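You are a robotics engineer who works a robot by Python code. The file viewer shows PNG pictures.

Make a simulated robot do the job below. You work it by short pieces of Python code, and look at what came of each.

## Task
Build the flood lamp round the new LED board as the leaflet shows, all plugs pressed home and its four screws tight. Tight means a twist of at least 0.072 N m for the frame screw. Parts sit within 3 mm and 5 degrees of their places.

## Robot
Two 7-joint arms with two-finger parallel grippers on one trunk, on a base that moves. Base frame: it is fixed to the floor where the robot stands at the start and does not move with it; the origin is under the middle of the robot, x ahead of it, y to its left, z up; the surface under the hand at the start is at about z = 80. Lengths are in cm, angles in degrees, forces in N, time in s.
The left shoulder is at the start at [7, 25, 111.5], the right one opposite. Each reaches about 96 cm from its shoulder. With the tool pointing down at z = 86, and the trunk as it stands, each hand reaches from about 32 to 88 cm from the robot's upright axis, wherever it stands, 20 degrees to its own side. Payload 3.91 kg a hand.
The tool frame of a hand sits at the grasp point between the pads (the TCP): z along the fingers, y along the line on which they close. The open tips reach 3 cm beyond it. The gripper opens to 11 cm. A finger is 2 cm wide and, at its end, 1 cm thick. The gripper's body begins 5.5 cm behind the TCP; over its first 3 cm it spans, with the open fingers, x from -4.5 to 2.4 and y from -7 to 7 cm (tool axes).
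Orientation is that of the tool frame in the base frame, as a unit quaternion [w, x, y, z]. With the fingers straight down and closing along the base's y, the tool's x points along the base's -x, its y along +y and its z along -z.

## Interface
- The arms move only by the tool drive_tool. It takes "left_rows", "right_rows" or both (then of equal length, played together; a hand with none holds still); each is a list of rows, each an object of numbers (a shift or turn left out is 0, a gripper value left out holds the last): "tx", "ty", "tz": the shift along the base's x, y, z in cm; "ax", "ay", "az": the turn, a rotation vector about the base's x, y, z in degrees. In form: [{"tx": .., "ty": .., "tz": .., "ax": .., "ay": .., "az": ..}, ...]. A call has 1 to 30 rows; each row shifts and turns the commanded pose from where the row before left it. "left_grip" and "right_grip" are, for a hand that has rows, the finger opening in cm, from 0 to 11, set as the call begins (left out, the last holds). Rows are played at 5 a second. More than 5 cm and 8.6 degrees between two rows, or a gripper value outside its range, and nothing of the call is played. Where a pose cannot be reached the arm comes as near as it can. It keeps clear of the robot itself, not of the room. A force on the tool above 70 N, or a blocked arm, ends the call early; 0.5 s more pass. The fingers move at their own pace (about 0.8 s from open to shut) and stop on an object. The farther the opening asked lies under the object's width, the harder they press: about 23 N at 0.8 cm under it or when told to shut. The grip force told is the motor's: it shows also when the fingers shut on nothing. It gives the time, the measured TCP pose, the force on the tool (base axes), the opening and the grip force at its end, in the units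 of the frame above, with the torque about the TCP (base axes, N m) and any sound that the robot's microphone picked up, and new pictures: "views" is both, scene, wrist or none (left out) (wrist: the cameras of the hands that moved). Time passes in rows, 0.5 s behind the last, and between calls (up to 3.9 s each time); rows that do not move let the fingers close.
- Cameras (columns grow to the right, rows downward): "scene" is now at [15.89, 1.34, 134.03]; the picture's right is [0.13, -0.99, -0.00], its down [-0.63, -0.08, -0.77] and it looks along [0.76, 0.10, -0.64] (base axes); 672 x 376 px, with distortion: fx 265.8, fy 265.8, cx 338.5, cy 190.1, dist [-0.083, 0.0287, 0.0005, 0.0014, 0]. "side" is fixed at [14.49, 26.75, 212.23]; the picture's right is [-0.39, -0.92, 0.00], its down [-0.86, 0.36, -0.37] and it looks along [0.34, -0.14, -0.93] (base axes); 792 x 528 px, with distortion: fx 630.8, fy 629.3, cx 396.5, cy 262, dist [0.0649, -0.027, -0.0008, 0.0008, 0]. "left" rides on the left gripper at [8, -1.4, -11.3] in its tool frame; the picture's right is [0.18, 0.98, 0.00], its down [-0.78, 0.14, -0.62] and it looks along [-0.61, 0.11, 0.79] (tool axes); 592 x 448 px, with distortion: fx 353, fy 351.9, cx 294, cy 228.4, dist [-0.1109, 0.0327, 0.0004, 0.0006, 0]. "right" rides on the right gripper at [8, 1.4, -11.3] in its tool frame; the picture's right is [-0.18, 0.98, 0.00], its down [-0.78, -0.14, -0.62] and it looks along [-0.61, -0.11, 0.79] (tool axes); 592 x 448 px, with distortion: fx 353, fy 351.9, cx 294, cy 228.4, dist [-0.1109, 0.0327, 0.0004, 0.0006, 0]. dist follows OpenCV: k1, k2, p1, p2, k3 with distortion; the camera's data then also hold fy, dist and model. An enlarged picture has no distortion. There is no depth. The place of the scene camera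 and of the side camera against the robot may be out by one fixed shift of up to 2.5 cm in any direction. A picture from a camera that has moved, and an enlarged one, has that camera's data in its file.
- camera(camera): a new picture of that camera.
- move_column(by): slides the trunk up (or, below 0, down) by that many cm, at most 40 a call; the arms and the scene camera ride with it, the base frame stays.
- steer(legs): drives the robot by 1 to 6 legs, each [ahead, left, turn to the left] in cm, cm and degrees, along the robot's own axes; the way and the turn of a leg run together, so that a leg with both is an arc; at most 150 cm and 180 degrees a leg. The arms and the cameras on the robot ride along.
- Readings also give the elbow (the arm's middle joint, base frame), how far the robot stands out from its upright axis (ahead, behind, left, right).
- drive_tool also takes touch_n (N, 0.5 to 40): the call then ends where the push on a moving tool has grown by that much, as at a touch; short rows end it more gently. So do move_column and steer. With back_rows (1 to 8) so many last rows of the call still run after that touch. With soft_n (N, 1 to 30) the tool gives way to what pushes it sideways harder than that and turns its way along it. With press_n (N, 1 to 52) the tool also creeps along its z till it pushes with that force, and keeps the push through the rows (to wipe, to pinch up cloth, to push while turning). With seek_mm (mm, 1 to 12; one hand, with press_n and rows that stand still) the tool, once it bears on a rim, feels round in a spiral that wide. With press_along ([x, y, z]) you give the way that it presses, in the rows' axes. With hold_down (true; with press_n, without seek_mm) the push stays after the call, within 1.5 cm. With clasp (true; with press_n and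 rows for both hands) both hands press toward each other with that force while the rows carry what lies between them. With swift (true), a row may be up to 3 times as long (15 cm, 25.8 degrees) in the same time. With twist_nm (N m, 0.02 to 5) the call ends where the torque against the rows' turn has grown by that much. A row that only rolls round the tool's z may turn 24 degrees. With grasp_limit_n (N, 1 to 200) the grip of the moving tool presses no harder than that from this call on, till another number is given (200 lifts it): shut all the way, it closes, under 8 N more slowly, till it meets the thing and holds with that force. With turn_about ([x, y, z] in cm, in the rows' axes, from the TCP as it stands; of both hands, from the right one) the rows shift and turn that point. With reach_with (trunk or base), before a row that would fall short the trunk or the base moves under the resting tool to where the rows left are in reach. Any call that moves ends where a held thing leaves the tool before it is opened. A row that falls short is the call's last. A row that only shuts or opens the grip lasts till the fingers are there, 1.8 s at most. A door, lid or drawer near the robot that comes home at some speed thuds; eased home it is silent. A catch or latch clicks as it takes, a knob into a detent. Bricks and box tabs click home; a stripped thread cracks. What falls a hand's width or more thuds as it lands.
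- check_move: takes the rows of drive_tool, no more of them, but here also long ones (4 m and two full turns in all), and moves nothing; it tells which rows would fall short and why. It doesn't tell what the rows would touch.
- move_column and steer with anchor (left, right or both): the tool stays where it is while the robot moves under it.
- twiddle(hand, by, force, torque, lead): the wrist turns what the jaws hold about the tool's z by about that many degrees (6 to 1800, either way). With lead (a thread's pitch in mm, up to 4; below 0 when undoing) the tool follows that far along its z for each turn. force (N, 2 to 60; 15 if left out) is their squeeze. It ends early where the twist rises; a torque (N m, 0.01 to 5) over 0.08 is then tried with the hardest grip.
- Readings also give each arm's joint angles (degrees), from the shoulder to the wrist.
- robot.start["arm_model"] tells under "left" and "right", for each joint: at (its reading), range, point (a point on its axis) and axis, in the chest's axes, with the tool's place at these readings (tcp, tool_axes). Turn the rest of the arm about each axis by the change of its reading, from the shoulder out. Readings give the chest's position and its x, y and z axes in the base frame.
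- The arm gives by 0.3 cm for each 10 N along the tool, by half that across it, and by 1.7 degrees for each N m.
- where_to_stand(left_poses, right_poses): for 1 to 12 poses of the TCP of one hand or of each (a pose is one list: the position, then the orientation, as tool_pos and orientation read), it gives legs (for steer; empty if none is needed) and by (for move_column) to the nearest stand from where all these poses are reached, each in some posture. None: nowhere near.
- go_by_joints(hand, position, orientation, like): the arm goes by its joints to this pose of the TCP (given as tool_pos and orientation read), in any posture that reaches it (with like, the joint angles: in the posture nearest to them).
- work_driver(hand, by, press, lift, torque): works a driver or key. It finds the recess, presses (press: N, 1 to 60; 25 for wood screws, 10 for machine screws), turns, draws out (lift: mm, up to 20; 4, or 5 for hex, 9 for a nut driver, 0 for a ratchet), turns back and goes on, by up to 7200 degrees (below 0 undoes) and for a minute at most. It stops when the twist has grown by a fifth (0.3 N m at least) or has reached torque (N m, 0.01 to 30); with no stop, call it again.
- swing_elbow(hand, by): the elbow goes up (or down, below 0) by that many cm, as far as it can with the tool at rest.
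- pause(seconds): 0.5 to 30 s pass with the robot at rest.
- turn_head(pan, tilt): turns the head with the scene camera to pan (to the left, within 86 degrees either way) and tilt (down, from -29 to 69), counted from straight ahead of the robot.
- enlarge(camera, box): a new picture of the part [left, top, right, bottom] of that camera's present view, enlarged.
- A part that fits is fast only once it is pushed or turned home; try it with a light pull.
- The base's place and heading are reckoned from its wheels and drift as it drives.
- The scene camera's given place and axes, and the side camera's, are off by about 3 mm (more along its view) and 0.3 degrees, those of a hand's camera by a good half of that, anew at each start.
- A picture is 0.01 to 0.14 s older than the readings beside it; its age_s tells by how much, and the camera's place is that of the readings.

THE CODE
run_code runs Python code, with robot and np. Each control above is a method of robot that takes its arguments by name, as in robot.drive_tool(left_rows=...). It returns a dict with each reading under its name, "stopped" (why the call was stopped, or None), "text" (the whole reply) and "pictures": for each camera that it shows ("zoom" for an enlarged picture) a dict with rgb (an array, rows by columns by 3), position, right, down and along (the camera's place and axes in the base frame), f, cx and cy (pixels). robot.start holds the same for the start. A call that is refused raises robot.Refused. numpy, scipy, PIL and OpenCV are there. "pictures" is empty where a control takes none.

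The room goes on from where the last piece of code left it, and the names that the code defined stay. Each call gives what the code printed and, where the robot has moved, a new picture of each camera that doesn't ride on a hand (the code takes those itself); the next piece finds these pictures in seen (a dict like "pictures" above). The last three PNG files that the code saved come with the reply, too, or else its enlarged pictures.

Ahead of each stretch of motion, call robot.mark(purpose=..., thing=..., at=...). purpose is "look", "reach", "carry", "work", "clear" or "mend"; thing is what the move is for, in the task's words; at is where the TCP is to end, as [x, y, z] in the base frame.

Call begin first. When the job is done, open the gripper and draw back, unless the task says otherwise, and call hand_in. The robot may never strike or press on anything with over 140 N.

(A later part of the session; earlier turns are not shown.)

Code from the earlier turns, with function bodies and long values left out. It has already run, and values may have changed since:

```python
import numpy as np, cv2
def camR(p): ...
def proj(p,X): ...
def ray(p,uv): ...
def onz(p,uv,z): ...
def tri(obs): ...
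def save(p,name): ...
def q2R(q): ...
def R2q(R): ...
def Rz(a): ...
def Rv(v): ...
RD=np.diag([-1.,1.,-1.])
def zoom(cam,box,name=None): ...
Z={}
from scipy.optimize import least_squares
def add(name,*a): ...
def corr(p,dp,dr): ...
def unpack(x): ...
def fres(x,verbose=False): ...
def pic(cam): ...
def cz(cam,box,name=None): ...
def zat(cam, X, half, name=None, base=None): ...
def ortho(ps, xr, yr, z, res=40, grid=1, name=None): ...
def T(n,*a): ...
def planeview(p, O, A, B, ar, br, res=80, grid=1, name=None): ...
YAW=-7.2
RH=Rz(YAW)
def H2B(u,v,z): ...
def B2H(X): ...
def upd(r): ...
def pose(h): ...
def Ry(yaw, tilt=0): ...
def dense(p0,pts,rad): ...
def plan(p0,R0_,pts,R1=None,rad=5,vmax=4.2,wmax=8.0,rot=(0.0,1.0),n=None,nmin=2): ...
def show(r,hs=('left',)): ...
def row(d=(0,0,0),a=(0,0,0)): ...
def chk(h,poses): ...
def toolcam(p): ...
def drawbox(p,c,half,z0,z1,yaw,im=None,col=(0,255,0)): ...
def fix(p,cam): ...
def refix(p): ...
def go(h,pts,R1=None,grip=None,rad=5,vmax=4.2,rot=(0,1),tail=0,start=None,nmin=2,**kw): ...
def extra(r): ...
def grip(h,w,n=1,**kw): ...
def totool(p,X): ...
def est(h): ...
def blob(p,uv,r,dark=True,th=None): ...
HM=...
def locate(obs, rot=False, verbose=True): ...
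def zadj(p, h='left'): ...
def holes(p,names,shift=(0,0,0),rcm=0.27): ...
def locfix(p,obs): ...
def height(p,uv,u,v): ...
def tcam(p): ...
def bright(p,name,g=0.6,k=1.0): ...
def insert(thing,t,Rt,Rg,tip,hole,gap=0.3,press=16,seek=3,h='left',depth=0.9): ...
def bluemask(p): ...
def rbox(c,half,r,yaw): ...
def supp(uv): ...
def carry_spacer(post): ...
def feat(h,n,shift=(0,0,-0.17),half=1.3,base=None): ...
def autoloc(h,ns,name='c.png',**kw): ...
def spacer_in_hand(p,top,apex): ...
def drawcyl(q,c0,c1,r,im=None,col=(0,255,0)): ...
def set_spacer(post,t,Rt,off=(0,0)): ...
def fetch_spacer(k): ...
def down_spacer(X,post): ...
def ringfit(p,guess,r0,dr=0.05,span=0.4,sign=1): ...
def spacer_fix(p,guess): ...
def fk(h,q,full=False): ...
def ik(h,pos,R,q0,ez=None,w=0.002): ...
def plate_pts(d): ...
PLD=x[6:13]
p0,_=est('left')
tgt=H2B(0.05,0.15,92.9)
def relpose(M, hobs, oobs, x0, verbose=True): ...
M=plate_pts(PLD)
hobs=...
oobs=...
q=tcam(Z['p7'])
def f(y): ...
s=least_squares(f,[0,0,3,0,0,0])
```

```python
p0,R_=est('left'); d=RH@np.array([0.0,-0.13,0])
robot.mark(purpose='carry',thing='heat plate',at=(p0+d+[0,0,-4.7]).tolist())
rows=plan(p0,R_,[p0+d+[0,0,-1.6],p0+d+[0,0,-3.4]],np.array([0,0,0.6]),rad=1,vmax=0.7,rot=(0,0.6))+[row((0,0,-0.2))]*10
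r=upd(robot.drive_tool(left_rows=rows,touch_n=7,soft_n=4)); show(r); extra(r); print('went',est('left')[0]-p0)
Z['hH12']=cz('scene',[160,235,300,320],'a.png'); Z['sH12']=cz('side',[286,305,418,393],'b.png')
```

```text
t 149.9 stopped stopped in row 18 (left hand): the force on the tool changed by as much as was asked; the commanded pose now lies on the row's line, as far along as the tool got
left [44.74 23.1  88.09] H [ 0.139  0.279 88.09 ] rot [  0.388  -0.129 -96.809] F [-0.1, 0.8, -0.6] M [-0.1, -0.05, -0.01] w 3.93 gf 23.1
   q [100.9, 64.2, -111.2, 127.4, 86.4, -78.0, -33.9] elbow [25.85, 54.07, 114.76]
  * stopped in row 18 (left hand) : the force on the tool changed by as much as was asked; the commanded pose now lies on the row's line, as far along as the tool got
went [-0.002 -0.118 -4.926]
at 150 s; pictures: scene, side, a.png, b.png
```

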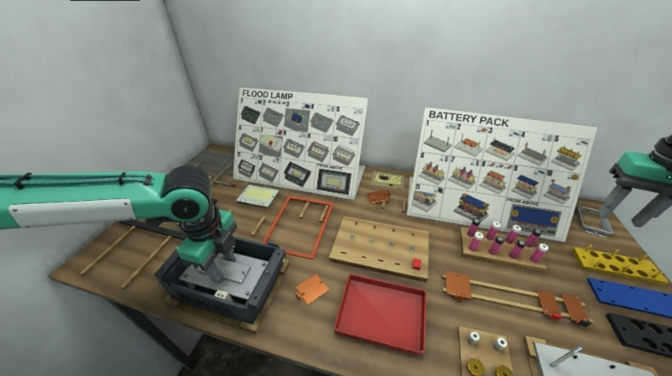

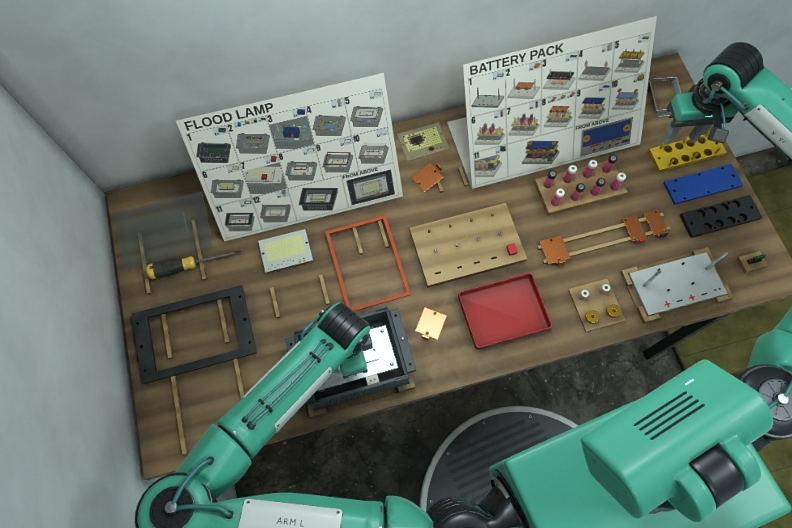

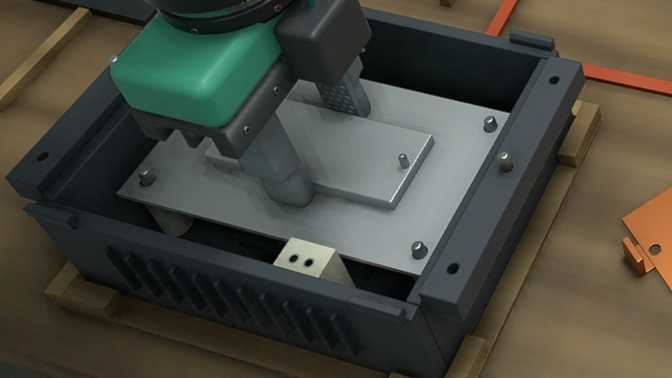

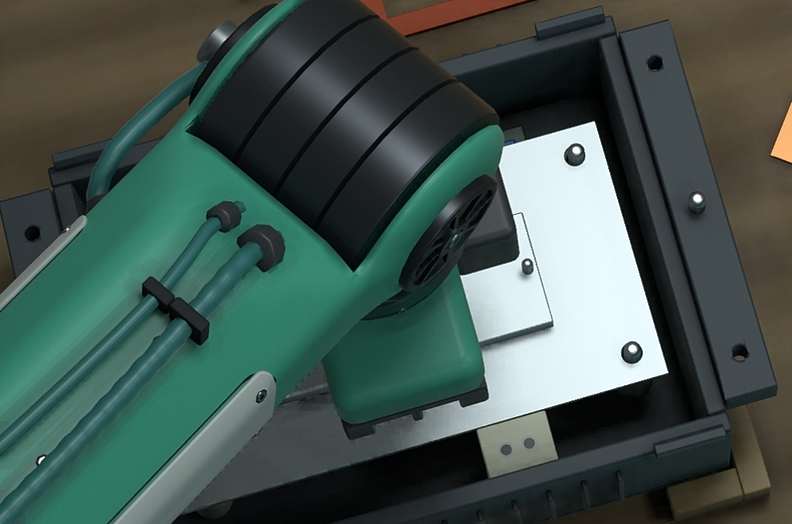

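```python
Z['sLED']=cz('side',[240,218,336,282],'a.png'); Z['hLED']=cz('scene',[225,175,295,215],'b.png')
Z['sOld']=cz('side',[385,110,465,163],'c.png')
```

```text
at 150 s; pictures: a.png, b.png, c.png
```

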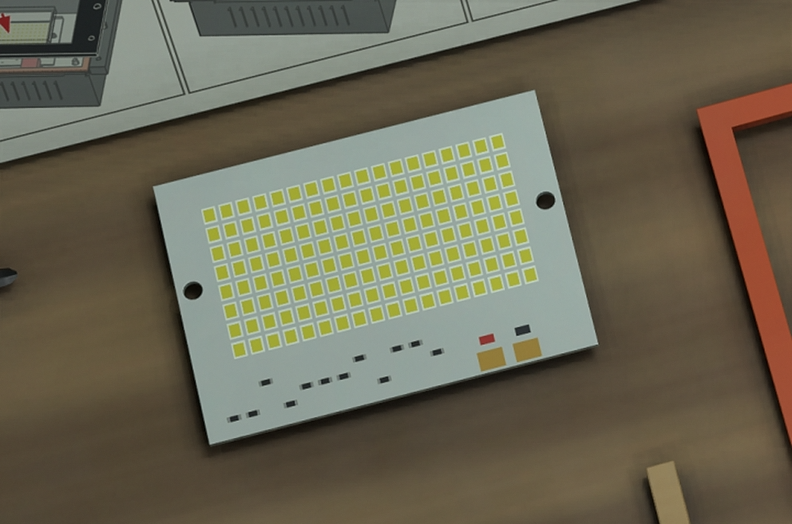

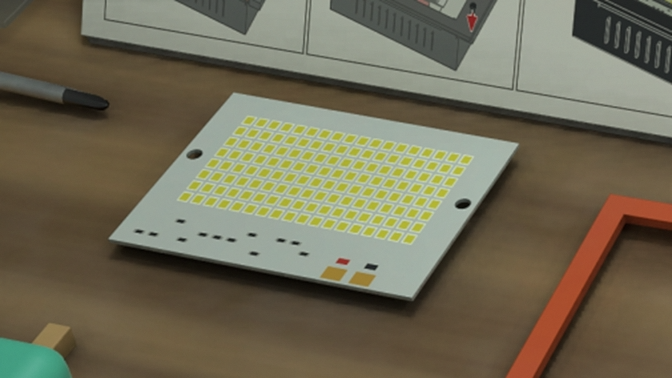

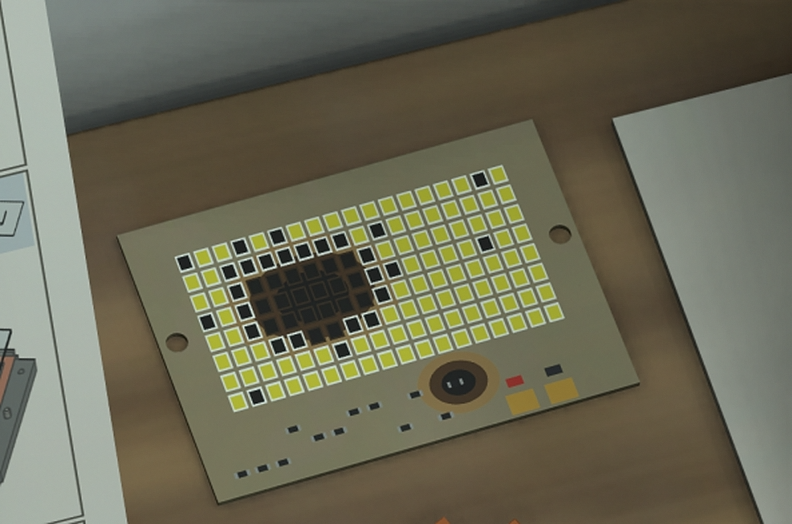

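```python
Z['hLED']=corr(Z['hLED'],np.array([-0.08,0.06,-0.12]),np.array([-0.03,-0.09,-0.07]))
data=[('lhL','sLED',(193,290.5),'hLED',(194.5,154.5)),('lhR','sLED',(545.5,200.5),'hLED',(463,204)),('lFL','sLED',(153,186),'hLED',(234,93)),('lFR','sLED',(534,90),'hLED',(519,143)),('lNR','sLED',(597.5,344),'hLED',(413,297)),('lNL','sLED',(209,444),'hLED',(109,238)),
('gFL','sLED',(697,109),'hLED',(611,194)),('leafline','sLED',(187,94),'hLED',(305,55)),('tip','sLED',(17,274),'hLED',(109,104))]
for d in data:
    X,res=T(*d); print(d[0],X,B2H(X),res)
print('leaflet foot',B2H(onz(Z['sLED'],(300,86),80.5)),B2H(onz(Z['hLED'],(330,78),80.25)))
```

```text
lhL [75.246 32.189 81.131] [29.265 13.12  81.131] [0.043 0.043]
lhR [73.968 22.401 81.131] [29.224  3.248 81.131] [0.039 0.039]
lFL [78.65  32.209 81.09 ] [32.64  13.567 81.09 ] [0.047 0.047]
lFR [77.232 21.54  81.135] [32.57   2.804 81.135] [0.031 0.031]
lNR [69.444 22.54  81.125] [24.719  2.819 81.125] [0.01 0.01]
lNL [70.829 33.218 81.15 ] [24.755 13.587 81.15 ] [0.024 0.024]
gFL [74.786 17.602 81.398] [30.637 -1.41  81.398] [0.034 0.034]
leafline [80.834 30.449 81.261] [35.027 12.093 81.261] [0.048 0.048]
tip [77.773 36.475 80.832] [31.236 17.689 80.832] [0.016 0.016]
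leaflet foot [34.819  9.06  80.5  ] [35.127 11.438 80.25 ]
at 150 s; pictures: none, as the robot has not moved
```

```python
p0,R_=est('left'); DH=np.array([-0.1,0.2,-0.2])   # housing frame -> hand readings
lc=H2B(28.67,8.18,81.13)+DH
tgt=lc+[0,0,8.5]
robot.mark(purpose='reach',thing='new LED board',at=tgt.tolist())
rows=[row(),row((0,0,0.3))]+plan(p0+[0,0,0.3],R_,[np.r_[p0[:2],94.5],np.r_[tgt[:2],94.5],tgt],Ry(YAW-90.2),rad=[4,4.4])
r=upd(robot.drive_tool(left_rows=rows,left_grip=9.0)); show(r); extra(r)
Z['d1']=zadj(pic('left')); bright(Z['d1'],'a.png',0.8)
Z['hH13']=cz('scene',[160,235,300,320],'b.png')
```

```text
t 153.5 stopped None
left [73.96 27.63 89.38] H [28.561  8.436 89.38 ] rot [ -0.      0.129 -96.971] F [0.6, 0.8, 0.6] M [-0.03, 0.04, -0.02] w 8.99 gf 0.1
   q [95.2, 37.2, -105.3, 64.4, 98.9, -80.8, -71.3] elbow [39.78, 41.64, 114.39]
at 154 s; pictures: scene, side, a.png, b.png
```

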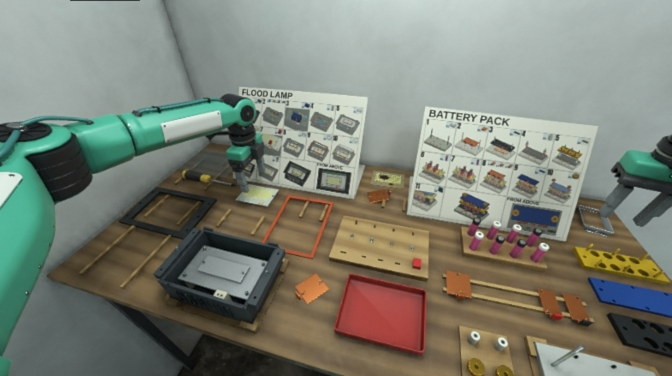

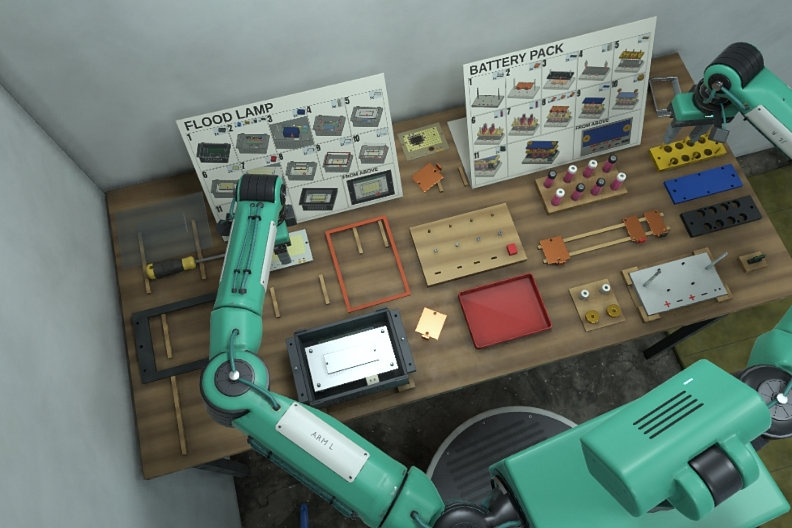

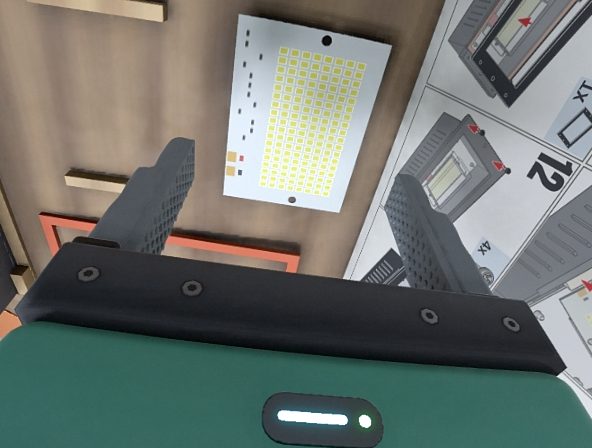

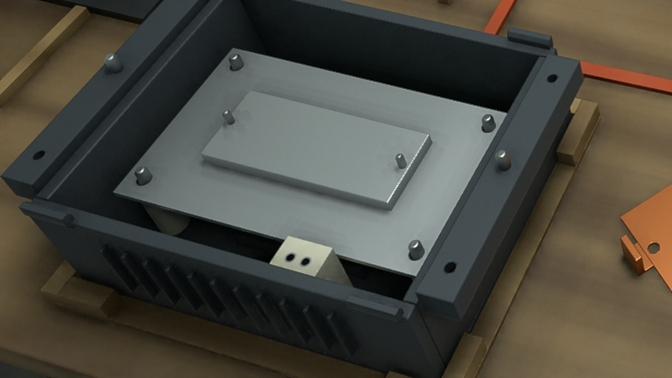

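```python
Z['d2']=zadj(cz('left',[215,0,410,110]),); save(Z['d2'],'a.png')
Z['d3']=zadj(cz('left',[205,130,365,230]),); save(Z['d3'],'b.png')
Z['sH13']=cz('side',[286,305,418,393],'c.png')
```

```text
at 154 s; pictures: a.png, b.png, c.png
```

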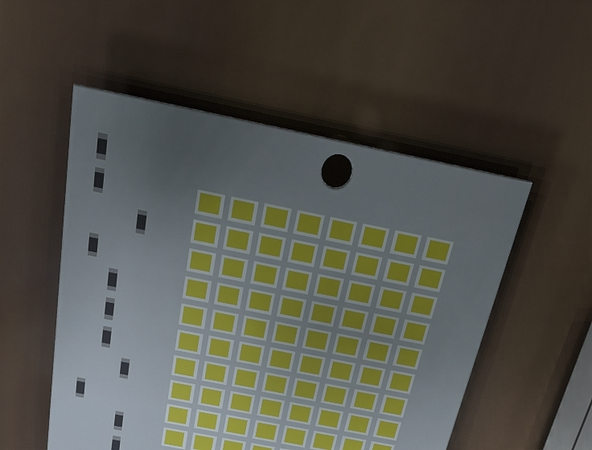

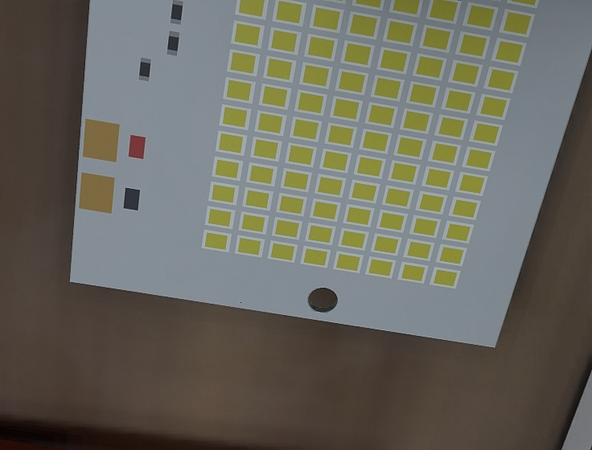

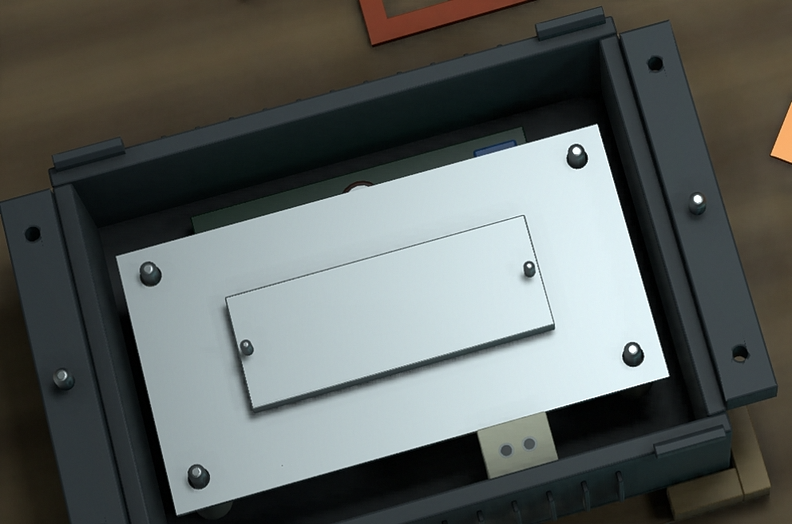

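```python
hobs=[('sH13','hFR',(655.5,63.5)),('sH13','hNR',(740.5,353)),('sH13','hFL',(32.5,233.5)),('sH13','soc1',(506.5,450)),('sH13','soc2',(529.5,443.5)),('sH13','pFL',(148.5,268)),('sH13','pFR',(576.5,151)),('sH13','pNR',(633,349)),('sH13','pNL',(196.5,471.5)),
('hH13','hFR',(552.5,78)),('hH13','hNR',(450,267.5)),('hH13','hNL',(38.5,156)),('hH13','soc1',(290.5,257.5)),('hH13','soc2',(305.5,262)),('hH13','pFL',(234,56.5)),('hH13','pFR',(487.5,117.5)),('hH13','pNR',(414.5,243.5)),('hH13','pNL',(139.5,170))]
oobs=[('sH13','cFL',(116,256)),('sH13','cFR',(598,124)),('sH13','cNR',(668.5,376)),('sH13','cNL',(176,514)),('sH13','pinL',(245.5,344)),('sH13','pinR',(529.5,265)),('hH13','cFL',(232,47)),('hH13','cNL',(112,191)),('hH13','pinL',(225.5,112.5)),('hH13','pinR',(398.5,155.5))]
PLH=relpose(M,hobs,oobs,[0,0,85.3,0,0,0])
HM['pinL']=tuple(PLH[:3]+Rv(PLH[3:])@np.array(M['pinL'])); HM['pinR']=tuple(PLH[:3]+Rv(PLH[3:])@np.array(M['pinR'])); print(HM['pinL'],HM['pinR'])
def led_pts(d):
    a,b,B=d; return {'hL':(0,4.926,0),'hR':(0,-4.926,0),'FL':(a,B,0),'FR':(a,-B,0),'NL':(-b,B,0),'NR':(-b,-B,0)}
lo=[('d2','hL',(336.5,171)),('d2','NL',(73,85.5)),('d2','FL',(531,183)),('d3','hR',(322.5,299.5)),('d3','NR',(70,282)),('d3','FR',(495,347.5))]
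def f(x): return np.r_[np.concatenate([proj(Z[k],x[:3]+RH@Rv(x[3:6])@np.array(led_pts(x[6:])[n]))-uv for k,n,uv in lo]),x[3:5]*2]
s=least_squares(f,np.r_[lc,0,0,0,3.36,4.5,5.38]); x=s.x; print(x,np.round(s.fun,1)); LD=x[6:]; LM=led_pts(LD)
LR=RH@Rv(x[3:6]); lcen=x[:3]+LR@np.array([(LD[0]-LD[1])/2,0,0]); print(lcen,lc,totool(Z['d2'],lcen))
```

```text
res [ 0.1 -0.1  0.2 -0.1  0.5  0.2 -0.3  0.3 -0.2  0.2 -0.3  0.8  0.4 -0.3 -0.1 -0.7 -0.2 -0.5 -0.1 -0.   0.3  0.2  0.3 -0.1 -0.3  0.5  0.   0.2 -0.8
 -0.1 -0.5 -0.3  0.   0.   0.6 -0.3 -0.1 -0.3 -0.4  0.2  0.9 -0.2  0.3  0.1 -0.2 -0.1 -0.4  0.5  0.4  0.1  0.   0.2 -0.3 -1.   0.1  0.2] 
pose [-0.087  0.02  85.371  0.185  0.21  -0.054] sd [0.014 0.012 0.039 0.213 0.286 0.078] 
cams ['scene', 'side'] [-0.029 -0.029 -0.073  0.001 -0.02  -0.021 -0.03  -0.012  0.019 -0.025  0.019  0.074]
(np.float64(-0.07629432668690576), np.float64(4.940978707854186), np.float64(87.01368531091437)) (np.float64(-0.08559609541761376), np.float64(-4.910689641102322), np.float64(86.98195771855568))
[74.633 27.497 80.995 -0.063  0.034 -0.038  3.329  4.516  5.362] [-0.3  0.4  0.1 -0.3  0.1 -0.1  0.1  0.7  0.  -0.3 -0.  -0.4 -0.1  0.1]
[74.044 27.572 80.995] [73.936 27.563 80.93 ] [0.067 0.115 8.418]
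at 154 s; pictures: none, as the robot has not moved
```

```python
p=Z['d2']; tgt=lcen+[-0.05,0,2.52]; Rg=Ry(YAW-90.04)
robot.mark(purpose='reach',thing='new LED board',at=tgt.tolist())
r=go('left',[tgt+[0,0,2.5],tgt],Rg,start=(p['tcp'],p['Rt']),vmax=1.6,rad=1.5)
Z['d4']=zadj(pic('left')); save(Z['d4'],'a.png')
Z['d5']=cz('left',[170,0,450,212]); save(Z['d5'],'b.png')
```

```text
t 155.0 stopped None
left [73.93 27.58 83.43] H [28.538  8.382 83.43 ] rot [ -0.      0.259 -97.542] F [0.5, 0.2, -0.2] M [-0.03, 0.0, -0.02] w 8.99 gf 0.1
   q [89.3, 36.3, -105.1, 62.3, 96.7, -76.0, -72.3] elbow [40.05, 41.15, 111.54]
at 155 s; pictures: scene, side, a.png, b.png
```

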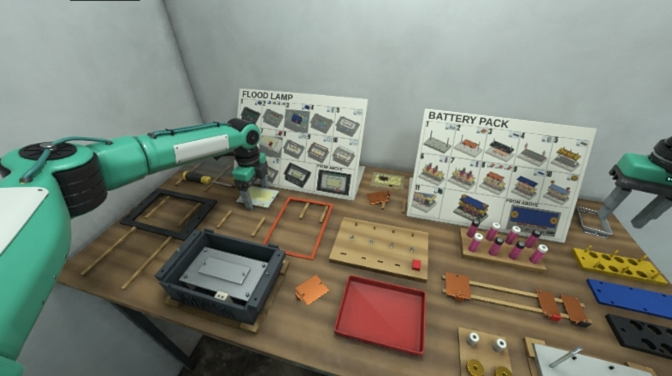

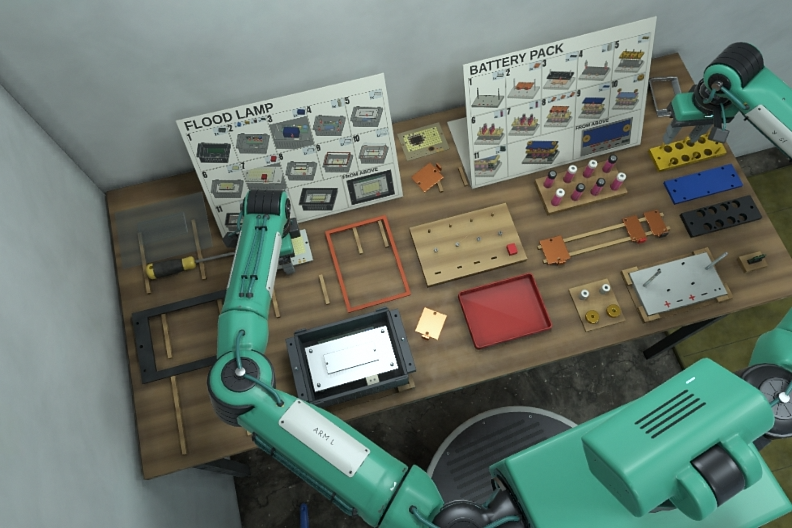

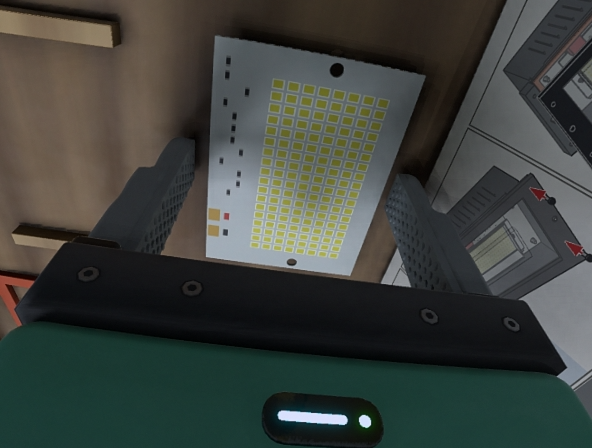

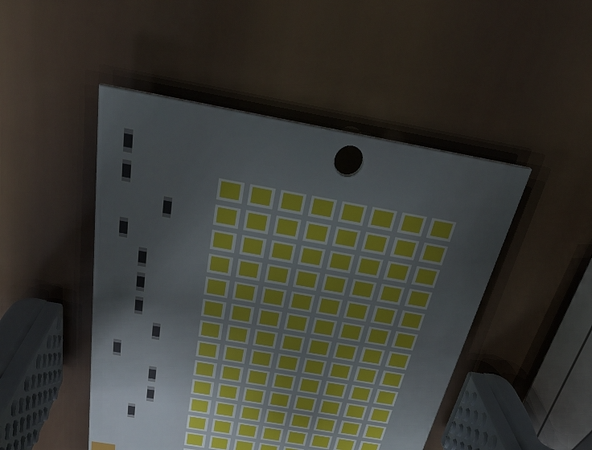

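```python
RT90=RD.T@Rz(90)   # housing axes seen from the tool at yaw -90
def inhand(Mod,obs,x0,Rb=RT90,w=2):
    def f(y): return np.concatenate([proj(tcam(p),y[:3]+Rv(y[3:])@Rb@np.array(Mod[n] if isinstance(n,str) else n))-uv for p,n,uv in obs]+[y[3:5]*w])
    s=least_squares(f,x0); print('in hand',s.x,np.round(s.fun,1)); return s.x
y=inhand(LM,[(Z['d5'],'hL',(348.5,160)),(Z['d5'],'NL',(99,86)),(Z['d5'],'FL',(531,169)),(Z['d4'],'hR',(291.5,262))],[0,0.6,2.5,0,0,0])
if 2.25<y[2]<2.7 and abs(y[1]-0.59)<0.25:
    r=grip('left',0,2)
    p0,_=est('left'); tgt=H2B(-0.08-0.59,0,91.3)+DH
    robot.mark(purpose='carry',thing='new LED board',at=tgt.tolist())
    r=go('left',[np.r_[p0[:2],94.3],np.r_[tgt[:2],94.3],tgt],Ry(YAW-90),rad=[7,2.0],vmax=3.6)
    Z['d6']=pic('left'); save(Z['d6'],'a.png')
    Z['hH14']=cz('scene',[175,235,295,312],'b.png'); Z['sH14']=cz('side',[286,305,418,393],'c.png')
```

```text
in hand [-0.01   0.698  2.533 -0.008 -0.013 -0.423] [ 0.   0.7 -0.1 -0.4 -0.2 -0.2  0.5 -0.  -0.  -0. ]
t 156.1 stopped None
left [73.91 27.57 83.46] H [28.519  8.37  83.46 ] rot [  0.13   -0.13  -97.542] F [0.0, -0.1, -0.2] M [0.03, 0.02, -0.01] w 7.77 gf 23.6
   q [89.3, 36.5, -105.0, 62.7, 96.6, -75.8, -72.2] elbow [40.09, 41.25, 111.55]
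  * left_mean force : [-0.01, 0.07, 0.02]
  * right_mean force : [0.05, -0.02, -0.21]
t 159.6 stopped None
left [43.97 23.12 91.1 ] H [-0.627  0.202 91.1  ] rot [ -0.     -0.    -97.132] F [-0.7, -1.0, -0.6] M [0.02, 0.02, -0.02] w 7.77 gf 23.2
   q [101.8, 65.9, -105.6, 128.9, 90.5, -83.3, -34.8] elbow [24.56, 54.44, 114.7]
at 160 s; pictures: scene, side, a.png, b.png, c.png
```

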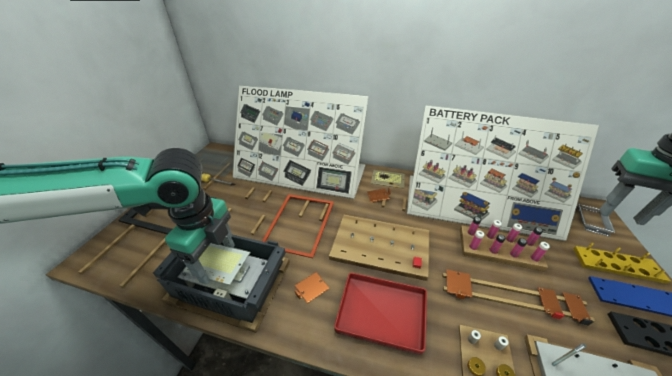

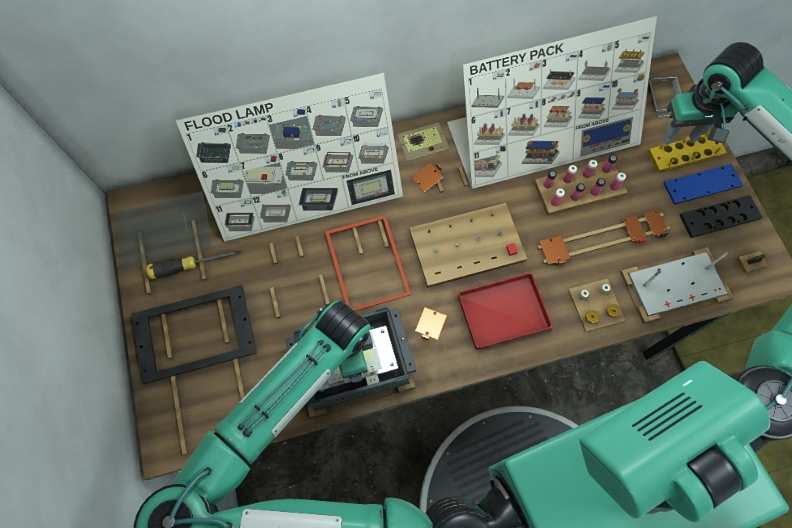

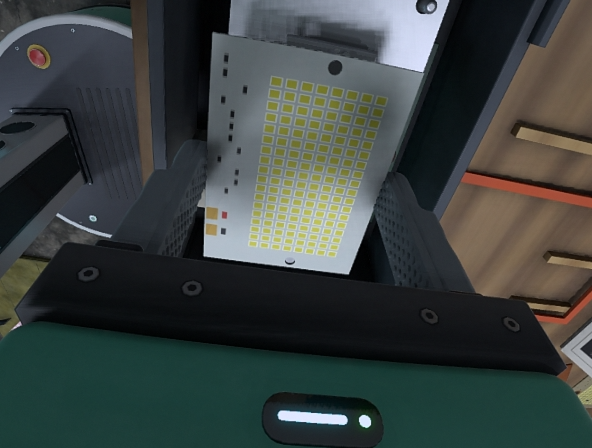

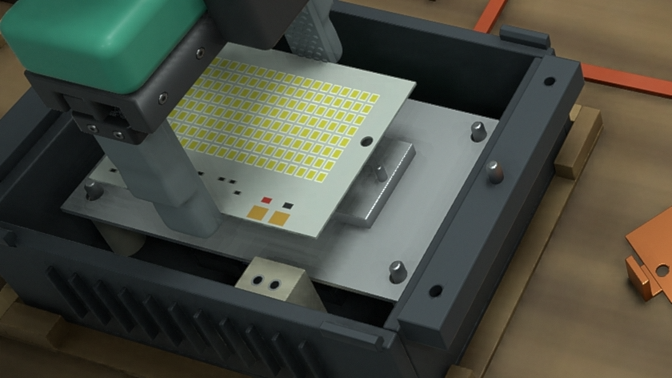

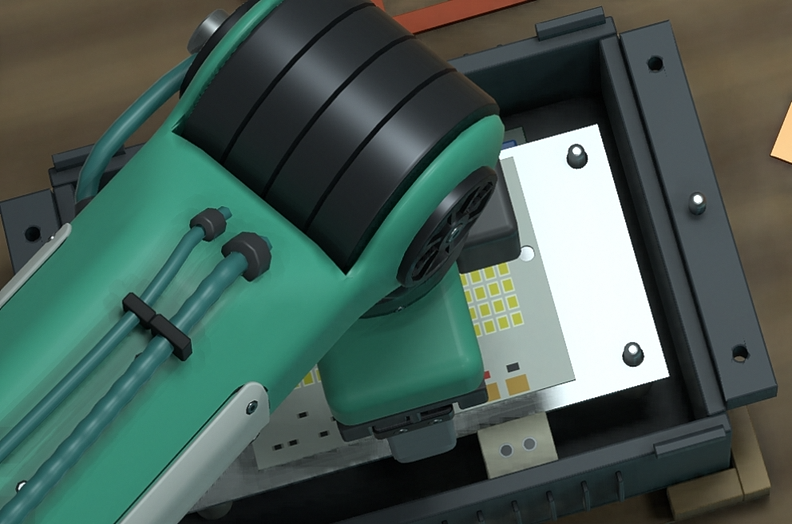

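```python
hobs=[('sH14','hFR',(655.5,63.5)),('sH14','hNR',(740.5,353)),('sH14','hFL',(32.5,233.5)),('sH14','soc1',(506.5,450)),('sH14','soc2',(529.5,443.5)),('sH14','pFR',(576.5,151)),('sH14','pNR',(633,349)),
('hH14','hFR',(548.5,81)),('hH14','hNR',(436,290.5)),('hH14','soc1',(257.5,280)),('hH14','soc2',(274.5,284.5)),('hH14','pFR',(476.5,125)),('hH14','pNR',(396,264.5)),('hH14','pNL',(89,183)),('hH14','pinR',(379,167))]
oobs=[('sH14','hR',(527,254)),('sH14','FR',(512.5,155.5)),('sH14','NR',(575.5,379)),('sH14','NL',(258.5,469.5)),('hH14','hR',(366.5,141.5)),('hH14','FR',(417,81.5)),('hH14','NR',(316.5,236))]
x=relpose(LM,hobs,oobs,[0,0,89,0,0,0])
e=np.array([-0.08,0.015,0])-np.r_[x[:2],0]; print('correction',e,-x[5])
if np.abs(e).max()<0.4 and abs(x[5])<1.5:
    p0,R_=est('left'); d=RH@e; h_=x[2]-87.0-0.2   # board's underside over the pin tips
    robot.mark(purpose='carry',thing='new LED board',at=(p0+d+[0,0,86.3-x[2]]).tolist())
    rows=plan(p0,R_,[p0+d+[0,0,-(h_-0.3)]],np.array([0,0,-x[5]-0.05]),vmax=0.6)+[row((0,0,-0.2))]*9
    r=upd(robot.drive_tool(left_rows=rows,touch_n=5,soft_n=4)); show(r); extra(r); print('went',est('left')[0]-p0,'expected',86.3-x[2])
    Z['hH15']=cz('scene',[175,235,295,312],'a.png'); Z['d7']=cz('left',[170,0,450,212],'b.png')
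```

```text
res [-0.  -0.1  0.2  0.2  0.1  0.6 -0.4  0.6 -0.3  0.5  0.3 -0.1 -0.1 -0.5  0.9 -0.3 -0.1  0.2  0.1  0.2  0.1  0.5  0.1 -0.6 -0.  -0.2  1.3 -0.5 -0.7
 -0.1 -0.5 -1.2  0.5  0.4 -0.1 -0.5  0.4 -0.2  0.4 -0.2 -1.5  0.3 -0.5  0.9] 
pose [-0.114  0.031 88.858 -0.634  0.223  0.145] sd [0.027 0.014 0.115 1.119 0.503 0.203] 
cams ['scene', 'side'] [-0.098 -0.009 -0.025 -0.047 -0.044 -0.058  0.004 -0.018 -0.045 -0.023  0.024  0.056]
correction [ 0.034 -0.016  0.   ] -0.14455605173404454
t 162.6 stopped stopped in row 13 (left hand): the force on the tool changed by as much as was asked; the commanded pose now lies on the row's line, as far along as the tool got
left [43.98 23.05 88.43] H [-0.608  0.134 88.43 ] rot [ -0.     -0.    -97.132] F [0.1, -1.0, -0.1] M [0.01, 0.0, -0.01] w 7.77 gf 23.1
   q [98.7, 65.6, -106.7, 128.6, 87.1, -80.9, -34.4] elbow [25.11, 54.68, 113.57]
  * stopped in row 13 (left hand) : the force on the tool changed by as much as was asked; the commanded pose now lies on the row's line, as far along as the tool got
went [ 0.023 -0.069 -2.675] expected -2.558400407902994
at 163 s; pictures: scene, side, a.png, b.png
```

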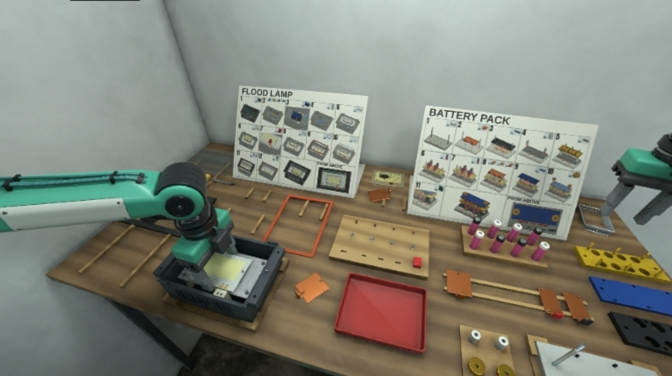

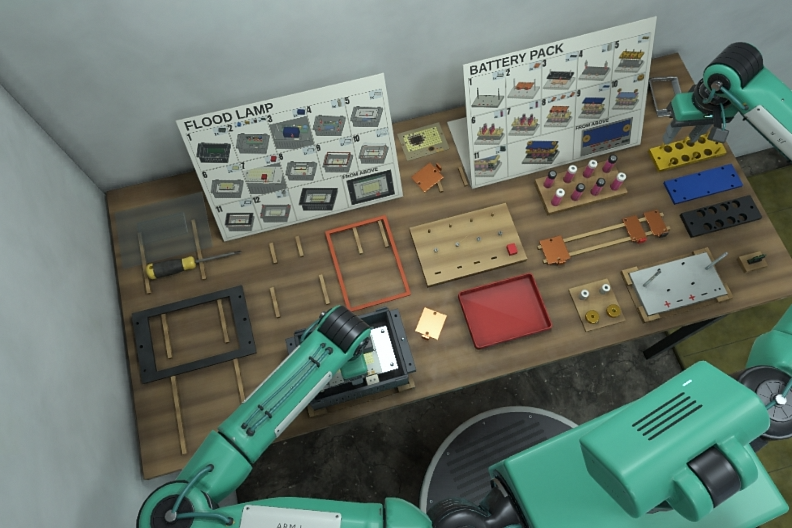

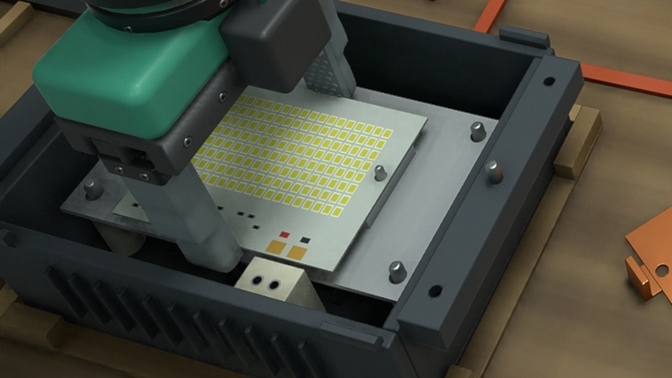

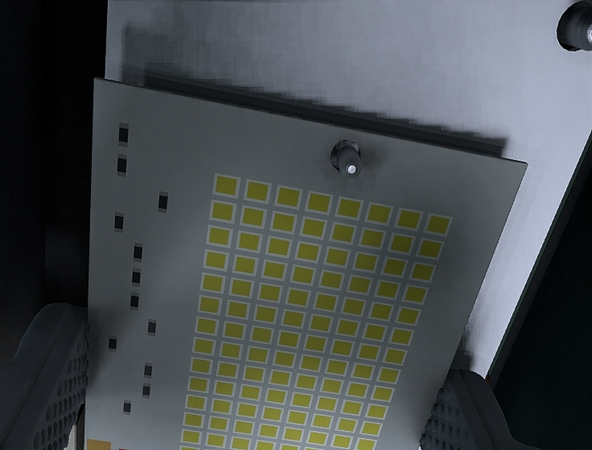

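```python
p0,R_=est('left'); red=H2B(14.45,-40.05,83.3)+DH*[1,0.3,1]
tgt=np.r_[red[:2],88.6]
chk('left',[(np.r_[p0[:2],94.5],R_),(np.r_[tgt[:2],94.5],Ry(YAW)),(tgt-[0,0,3.5],Ry(YAW)),(np.r_[tgt[:2],95],Ry(YAW)),(H2B(-5.2,-2.96,95),Ry(YAW)),(H2B(-5.2,-2.96,89.3),Ry(YAW))])
robot.mark(purpose='reach',thing='red plug',at=tgt.tolist())
rows=[row(),row((0,0,0.3))]+plan(p0+[0,0,0.3],R_,[np.r_[p0[:2],94.8],np.r_[tgt[:2],94.8],tgt],Ry(YAW),rad=[3,5.5],rot=(0.12,0.92))
r=upd(robot.drive_tool(left_rows=rows,left_grip=8.5)); show(r); extra(r)
Z['e1']=zadj(cz('left',[220,85,370,200])); bright(Z['e1'],'a.png',0.8)
Z['hH16']=cz('scene',[175,235,295,312],'b.png'); Z['hRed']=cz('scene',[385,235,455,280],'c.png')
```

```text
every row is in reach
t 167.1 stopped None
left [ 53.84 -18.66  88.65] H [ 14.401 -40.011  88.65 ] rot [ 0.459  0.344 -7.338] F [0.3, 0.1, 0.1] M [-0.05, 0.01, 0.01] w 8.51 gf 0.0
   q [97.2, -0.1, -103.7, 83.9, 98.8, -77.6, 74.9] elbow [46.65, 16.84, 115.87]
at 167 s; pictures: scene, side, a.png, b.png, c.png
```

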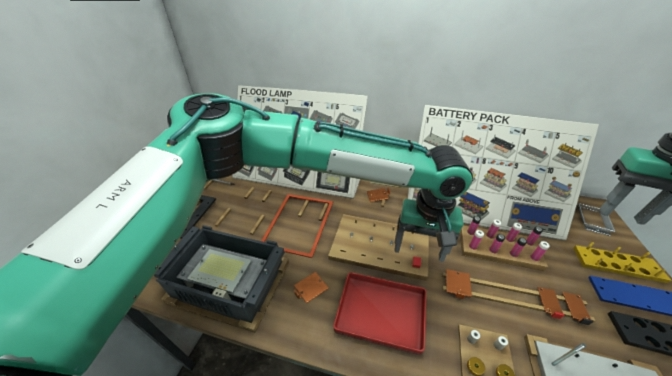

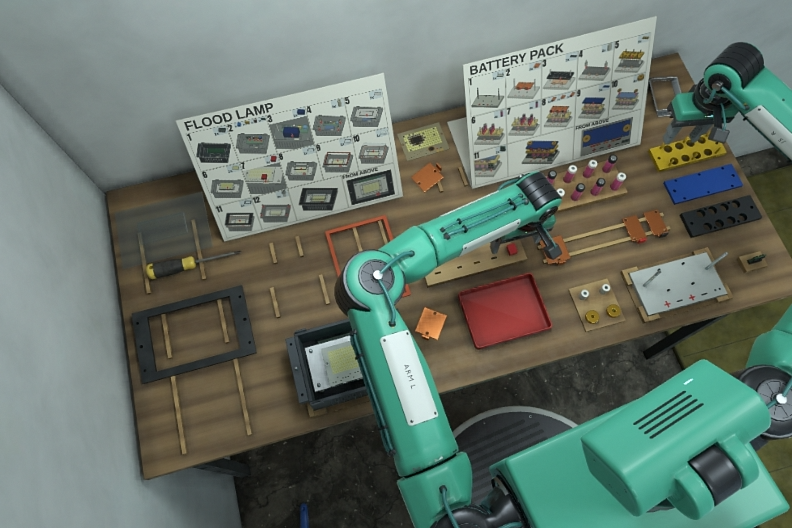

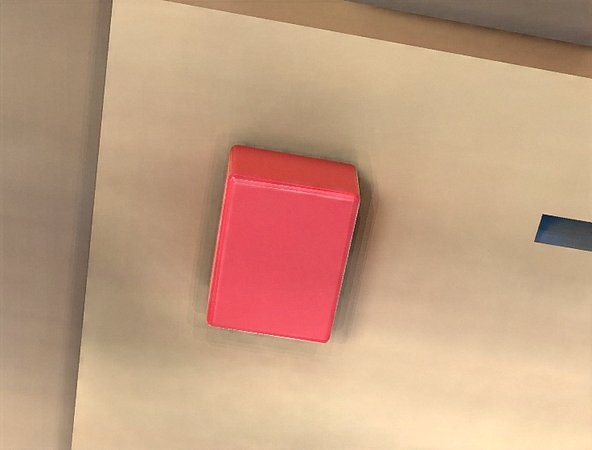

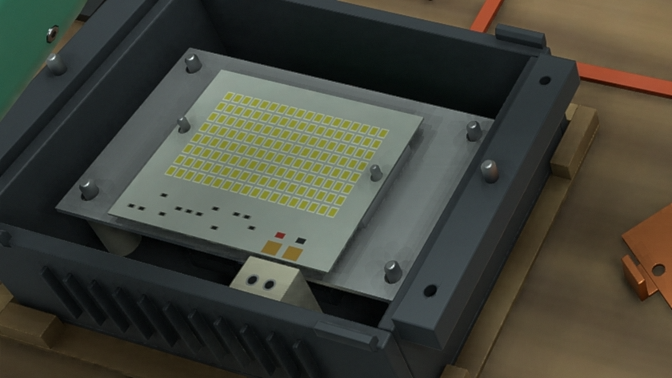

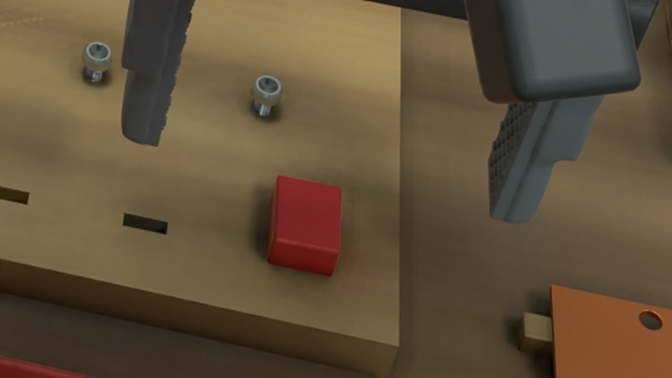

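```python
p=Z['e1']; P_=np.array([onz(p,uv,83.1) for uv in[(229,178),(361,198),(329,345),(206,324)]]); X=P_.mean(0); print([B2H(a) for a in P_],B2H(X))
print('bottom near',B2H(onz(p,(232,144),81.75)),B2H(onz(p,(357,165),81.75)),'slot',B2H(onz(p,(543,214),81.68)),B2H(onz(p,(535,242),81.68)))
tgt=np.r_[X[:2],85.15]-[0.05,0,0]
robot.mark(purpose='reach',thing='red plug',at=tgt.tolist())
p0,R_=est('left')
rows=[row((0,0,-0.1))]+plan(p0-[0,0,0.1],R_,[np.r_[tgt[:2],87.3],tgt],Ry(YAW),vmax=0.8,rad=1)
r=upd(robot.drive_tool(left_rows=rows,left_grip=3.0)); show(r)
Z['e2']=zadj(cz('left',[220,95,370,210])); bright(Z['e2'],'a.png',0.8)
```

```text
[array([ 13.366, -41.048,  83.1  ]), array([ 13.336, -39.31 ,  83.1  ]), array([ 15.527, -39.305,  83.1  ]), array([ 15.499, -41.051,  83.1  ])] [ 14.432 -40.179  83.1  ]
bottom near [ 13.421 -41.036  81.75 ] [ 13.414 -39.282  81.75 ] slot [ 13.685 -36.503  81.68 ] [ 14.118 -36.494  81.68 ]
t 169.0 stopped None
left [ 53.9  -18.72  84.96] H [ 14.469 -40.063  84.96 ] rot [-0.229 -0.115 -7.338] F [1.1, -0.4, -0.2] M [0.0, 0.0, 0.03] w 2.98 gf 0.1
   q [93.7, -0.5, -105.8, 83.3, 95.4, -74.3, 75.4] elbow [46.96, 16.65, 113.85]
at 169 s; pictures: scene, side, a.png
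```

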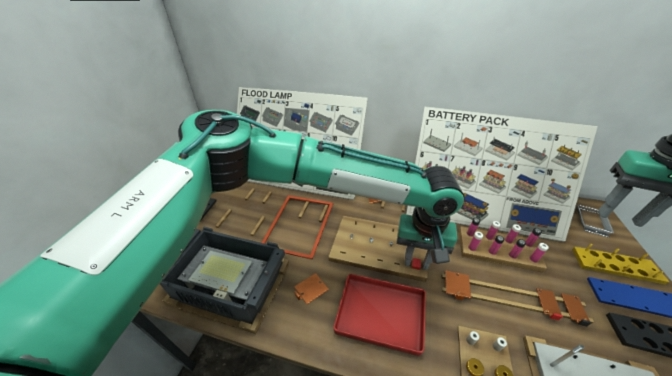

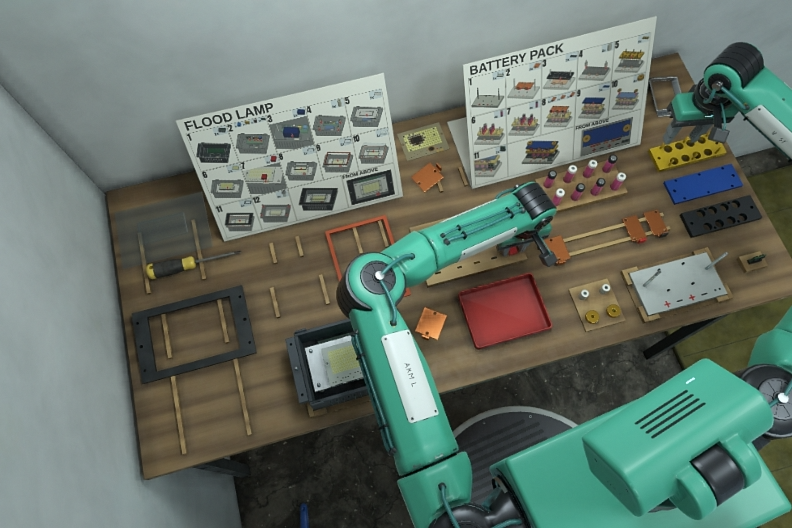

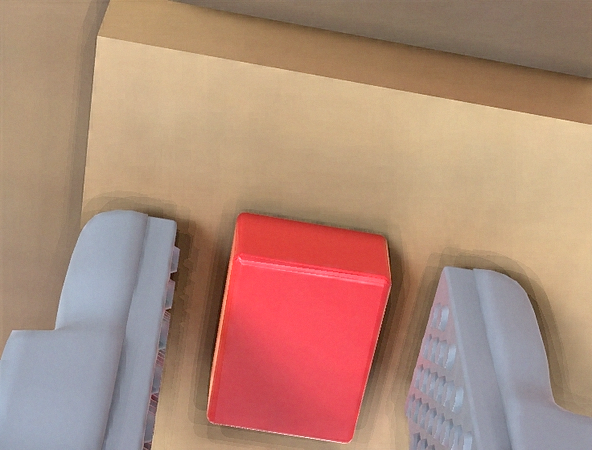

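```python
p=Z['e2']; P_=np.array([onz(p,uv,83.1) for uv in[(233,256),(392,279),(352,445),(206,423)]]); o=totool(p,P_.mean(0)); print(totool(p,P_),o)
r=grip('left',0,1)
Z['e3']=zadj(cz('left',[220,95,370,210]))
p0,_=est('left'); tgt=H2B(-5.78+0.53+o[0],-2.96,91.9)+DH
robot.mark(purpose='carry',thing='red plug',at=tgt.tolist())
r=go('left',[np.r_[p0[:2],95.5],np.r_[tgt[:2],95.5],tgt],Ry(YAW),rad=[7,3.2])
Z['e4']=cz('left',[220,95,370,210]); bright(Z['e4'],'a.png',0.8); Z['e4f']=pic('left'); bright(Z['e4f'],'b.png',0.8)
Z['hRed2']=cz('scene',[385,235,455,280],'c.png')
```

```text
[[ 1.189 -0.909  1.909]
 [ 1.23   0.815  1.898]
 [-0.976  0.838  1.904]
 [-0.981 -0.894  1.915]] [ 0.116 -0.038  1.907]
t 169.6 stopped None
left [ 53.89 -18.74  84.96] H [ 14.461 -40.084  84.96 ] rot [-0.229 -0.115 -7.338] F [-0.3, 0.3, 0.2] M [0.02, 0.01, -0.01] w 1.72 gf 22.8
   q [93.7, -0.6, -105.8, 83.3, 95.4, -74.4, 75.3] elbow [46.96, 16.65, 113.85]
  * left_mean force : [0.09, 0.43, -0.09]
  * right_mean force : [-0.19, 0.06, 0.08]
t 173.3 stopped None
left [38.91 20.81 91.83] H [-5.358 -2.724 91.83 ] rot [ 0.115 -0.229 -6.767] F [0.2, -0.5, -0.2] M [0.0, 0.0, 0.04] w 1.72 gf 23.2
   q [104.3, 66.0, -108.6, 137.5, 89.5, -81.9, 63.8] elbow [24.55, 54.78, 115.9]
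at 173 s; pictures: scene, side, a.png, b.png, c.png
```

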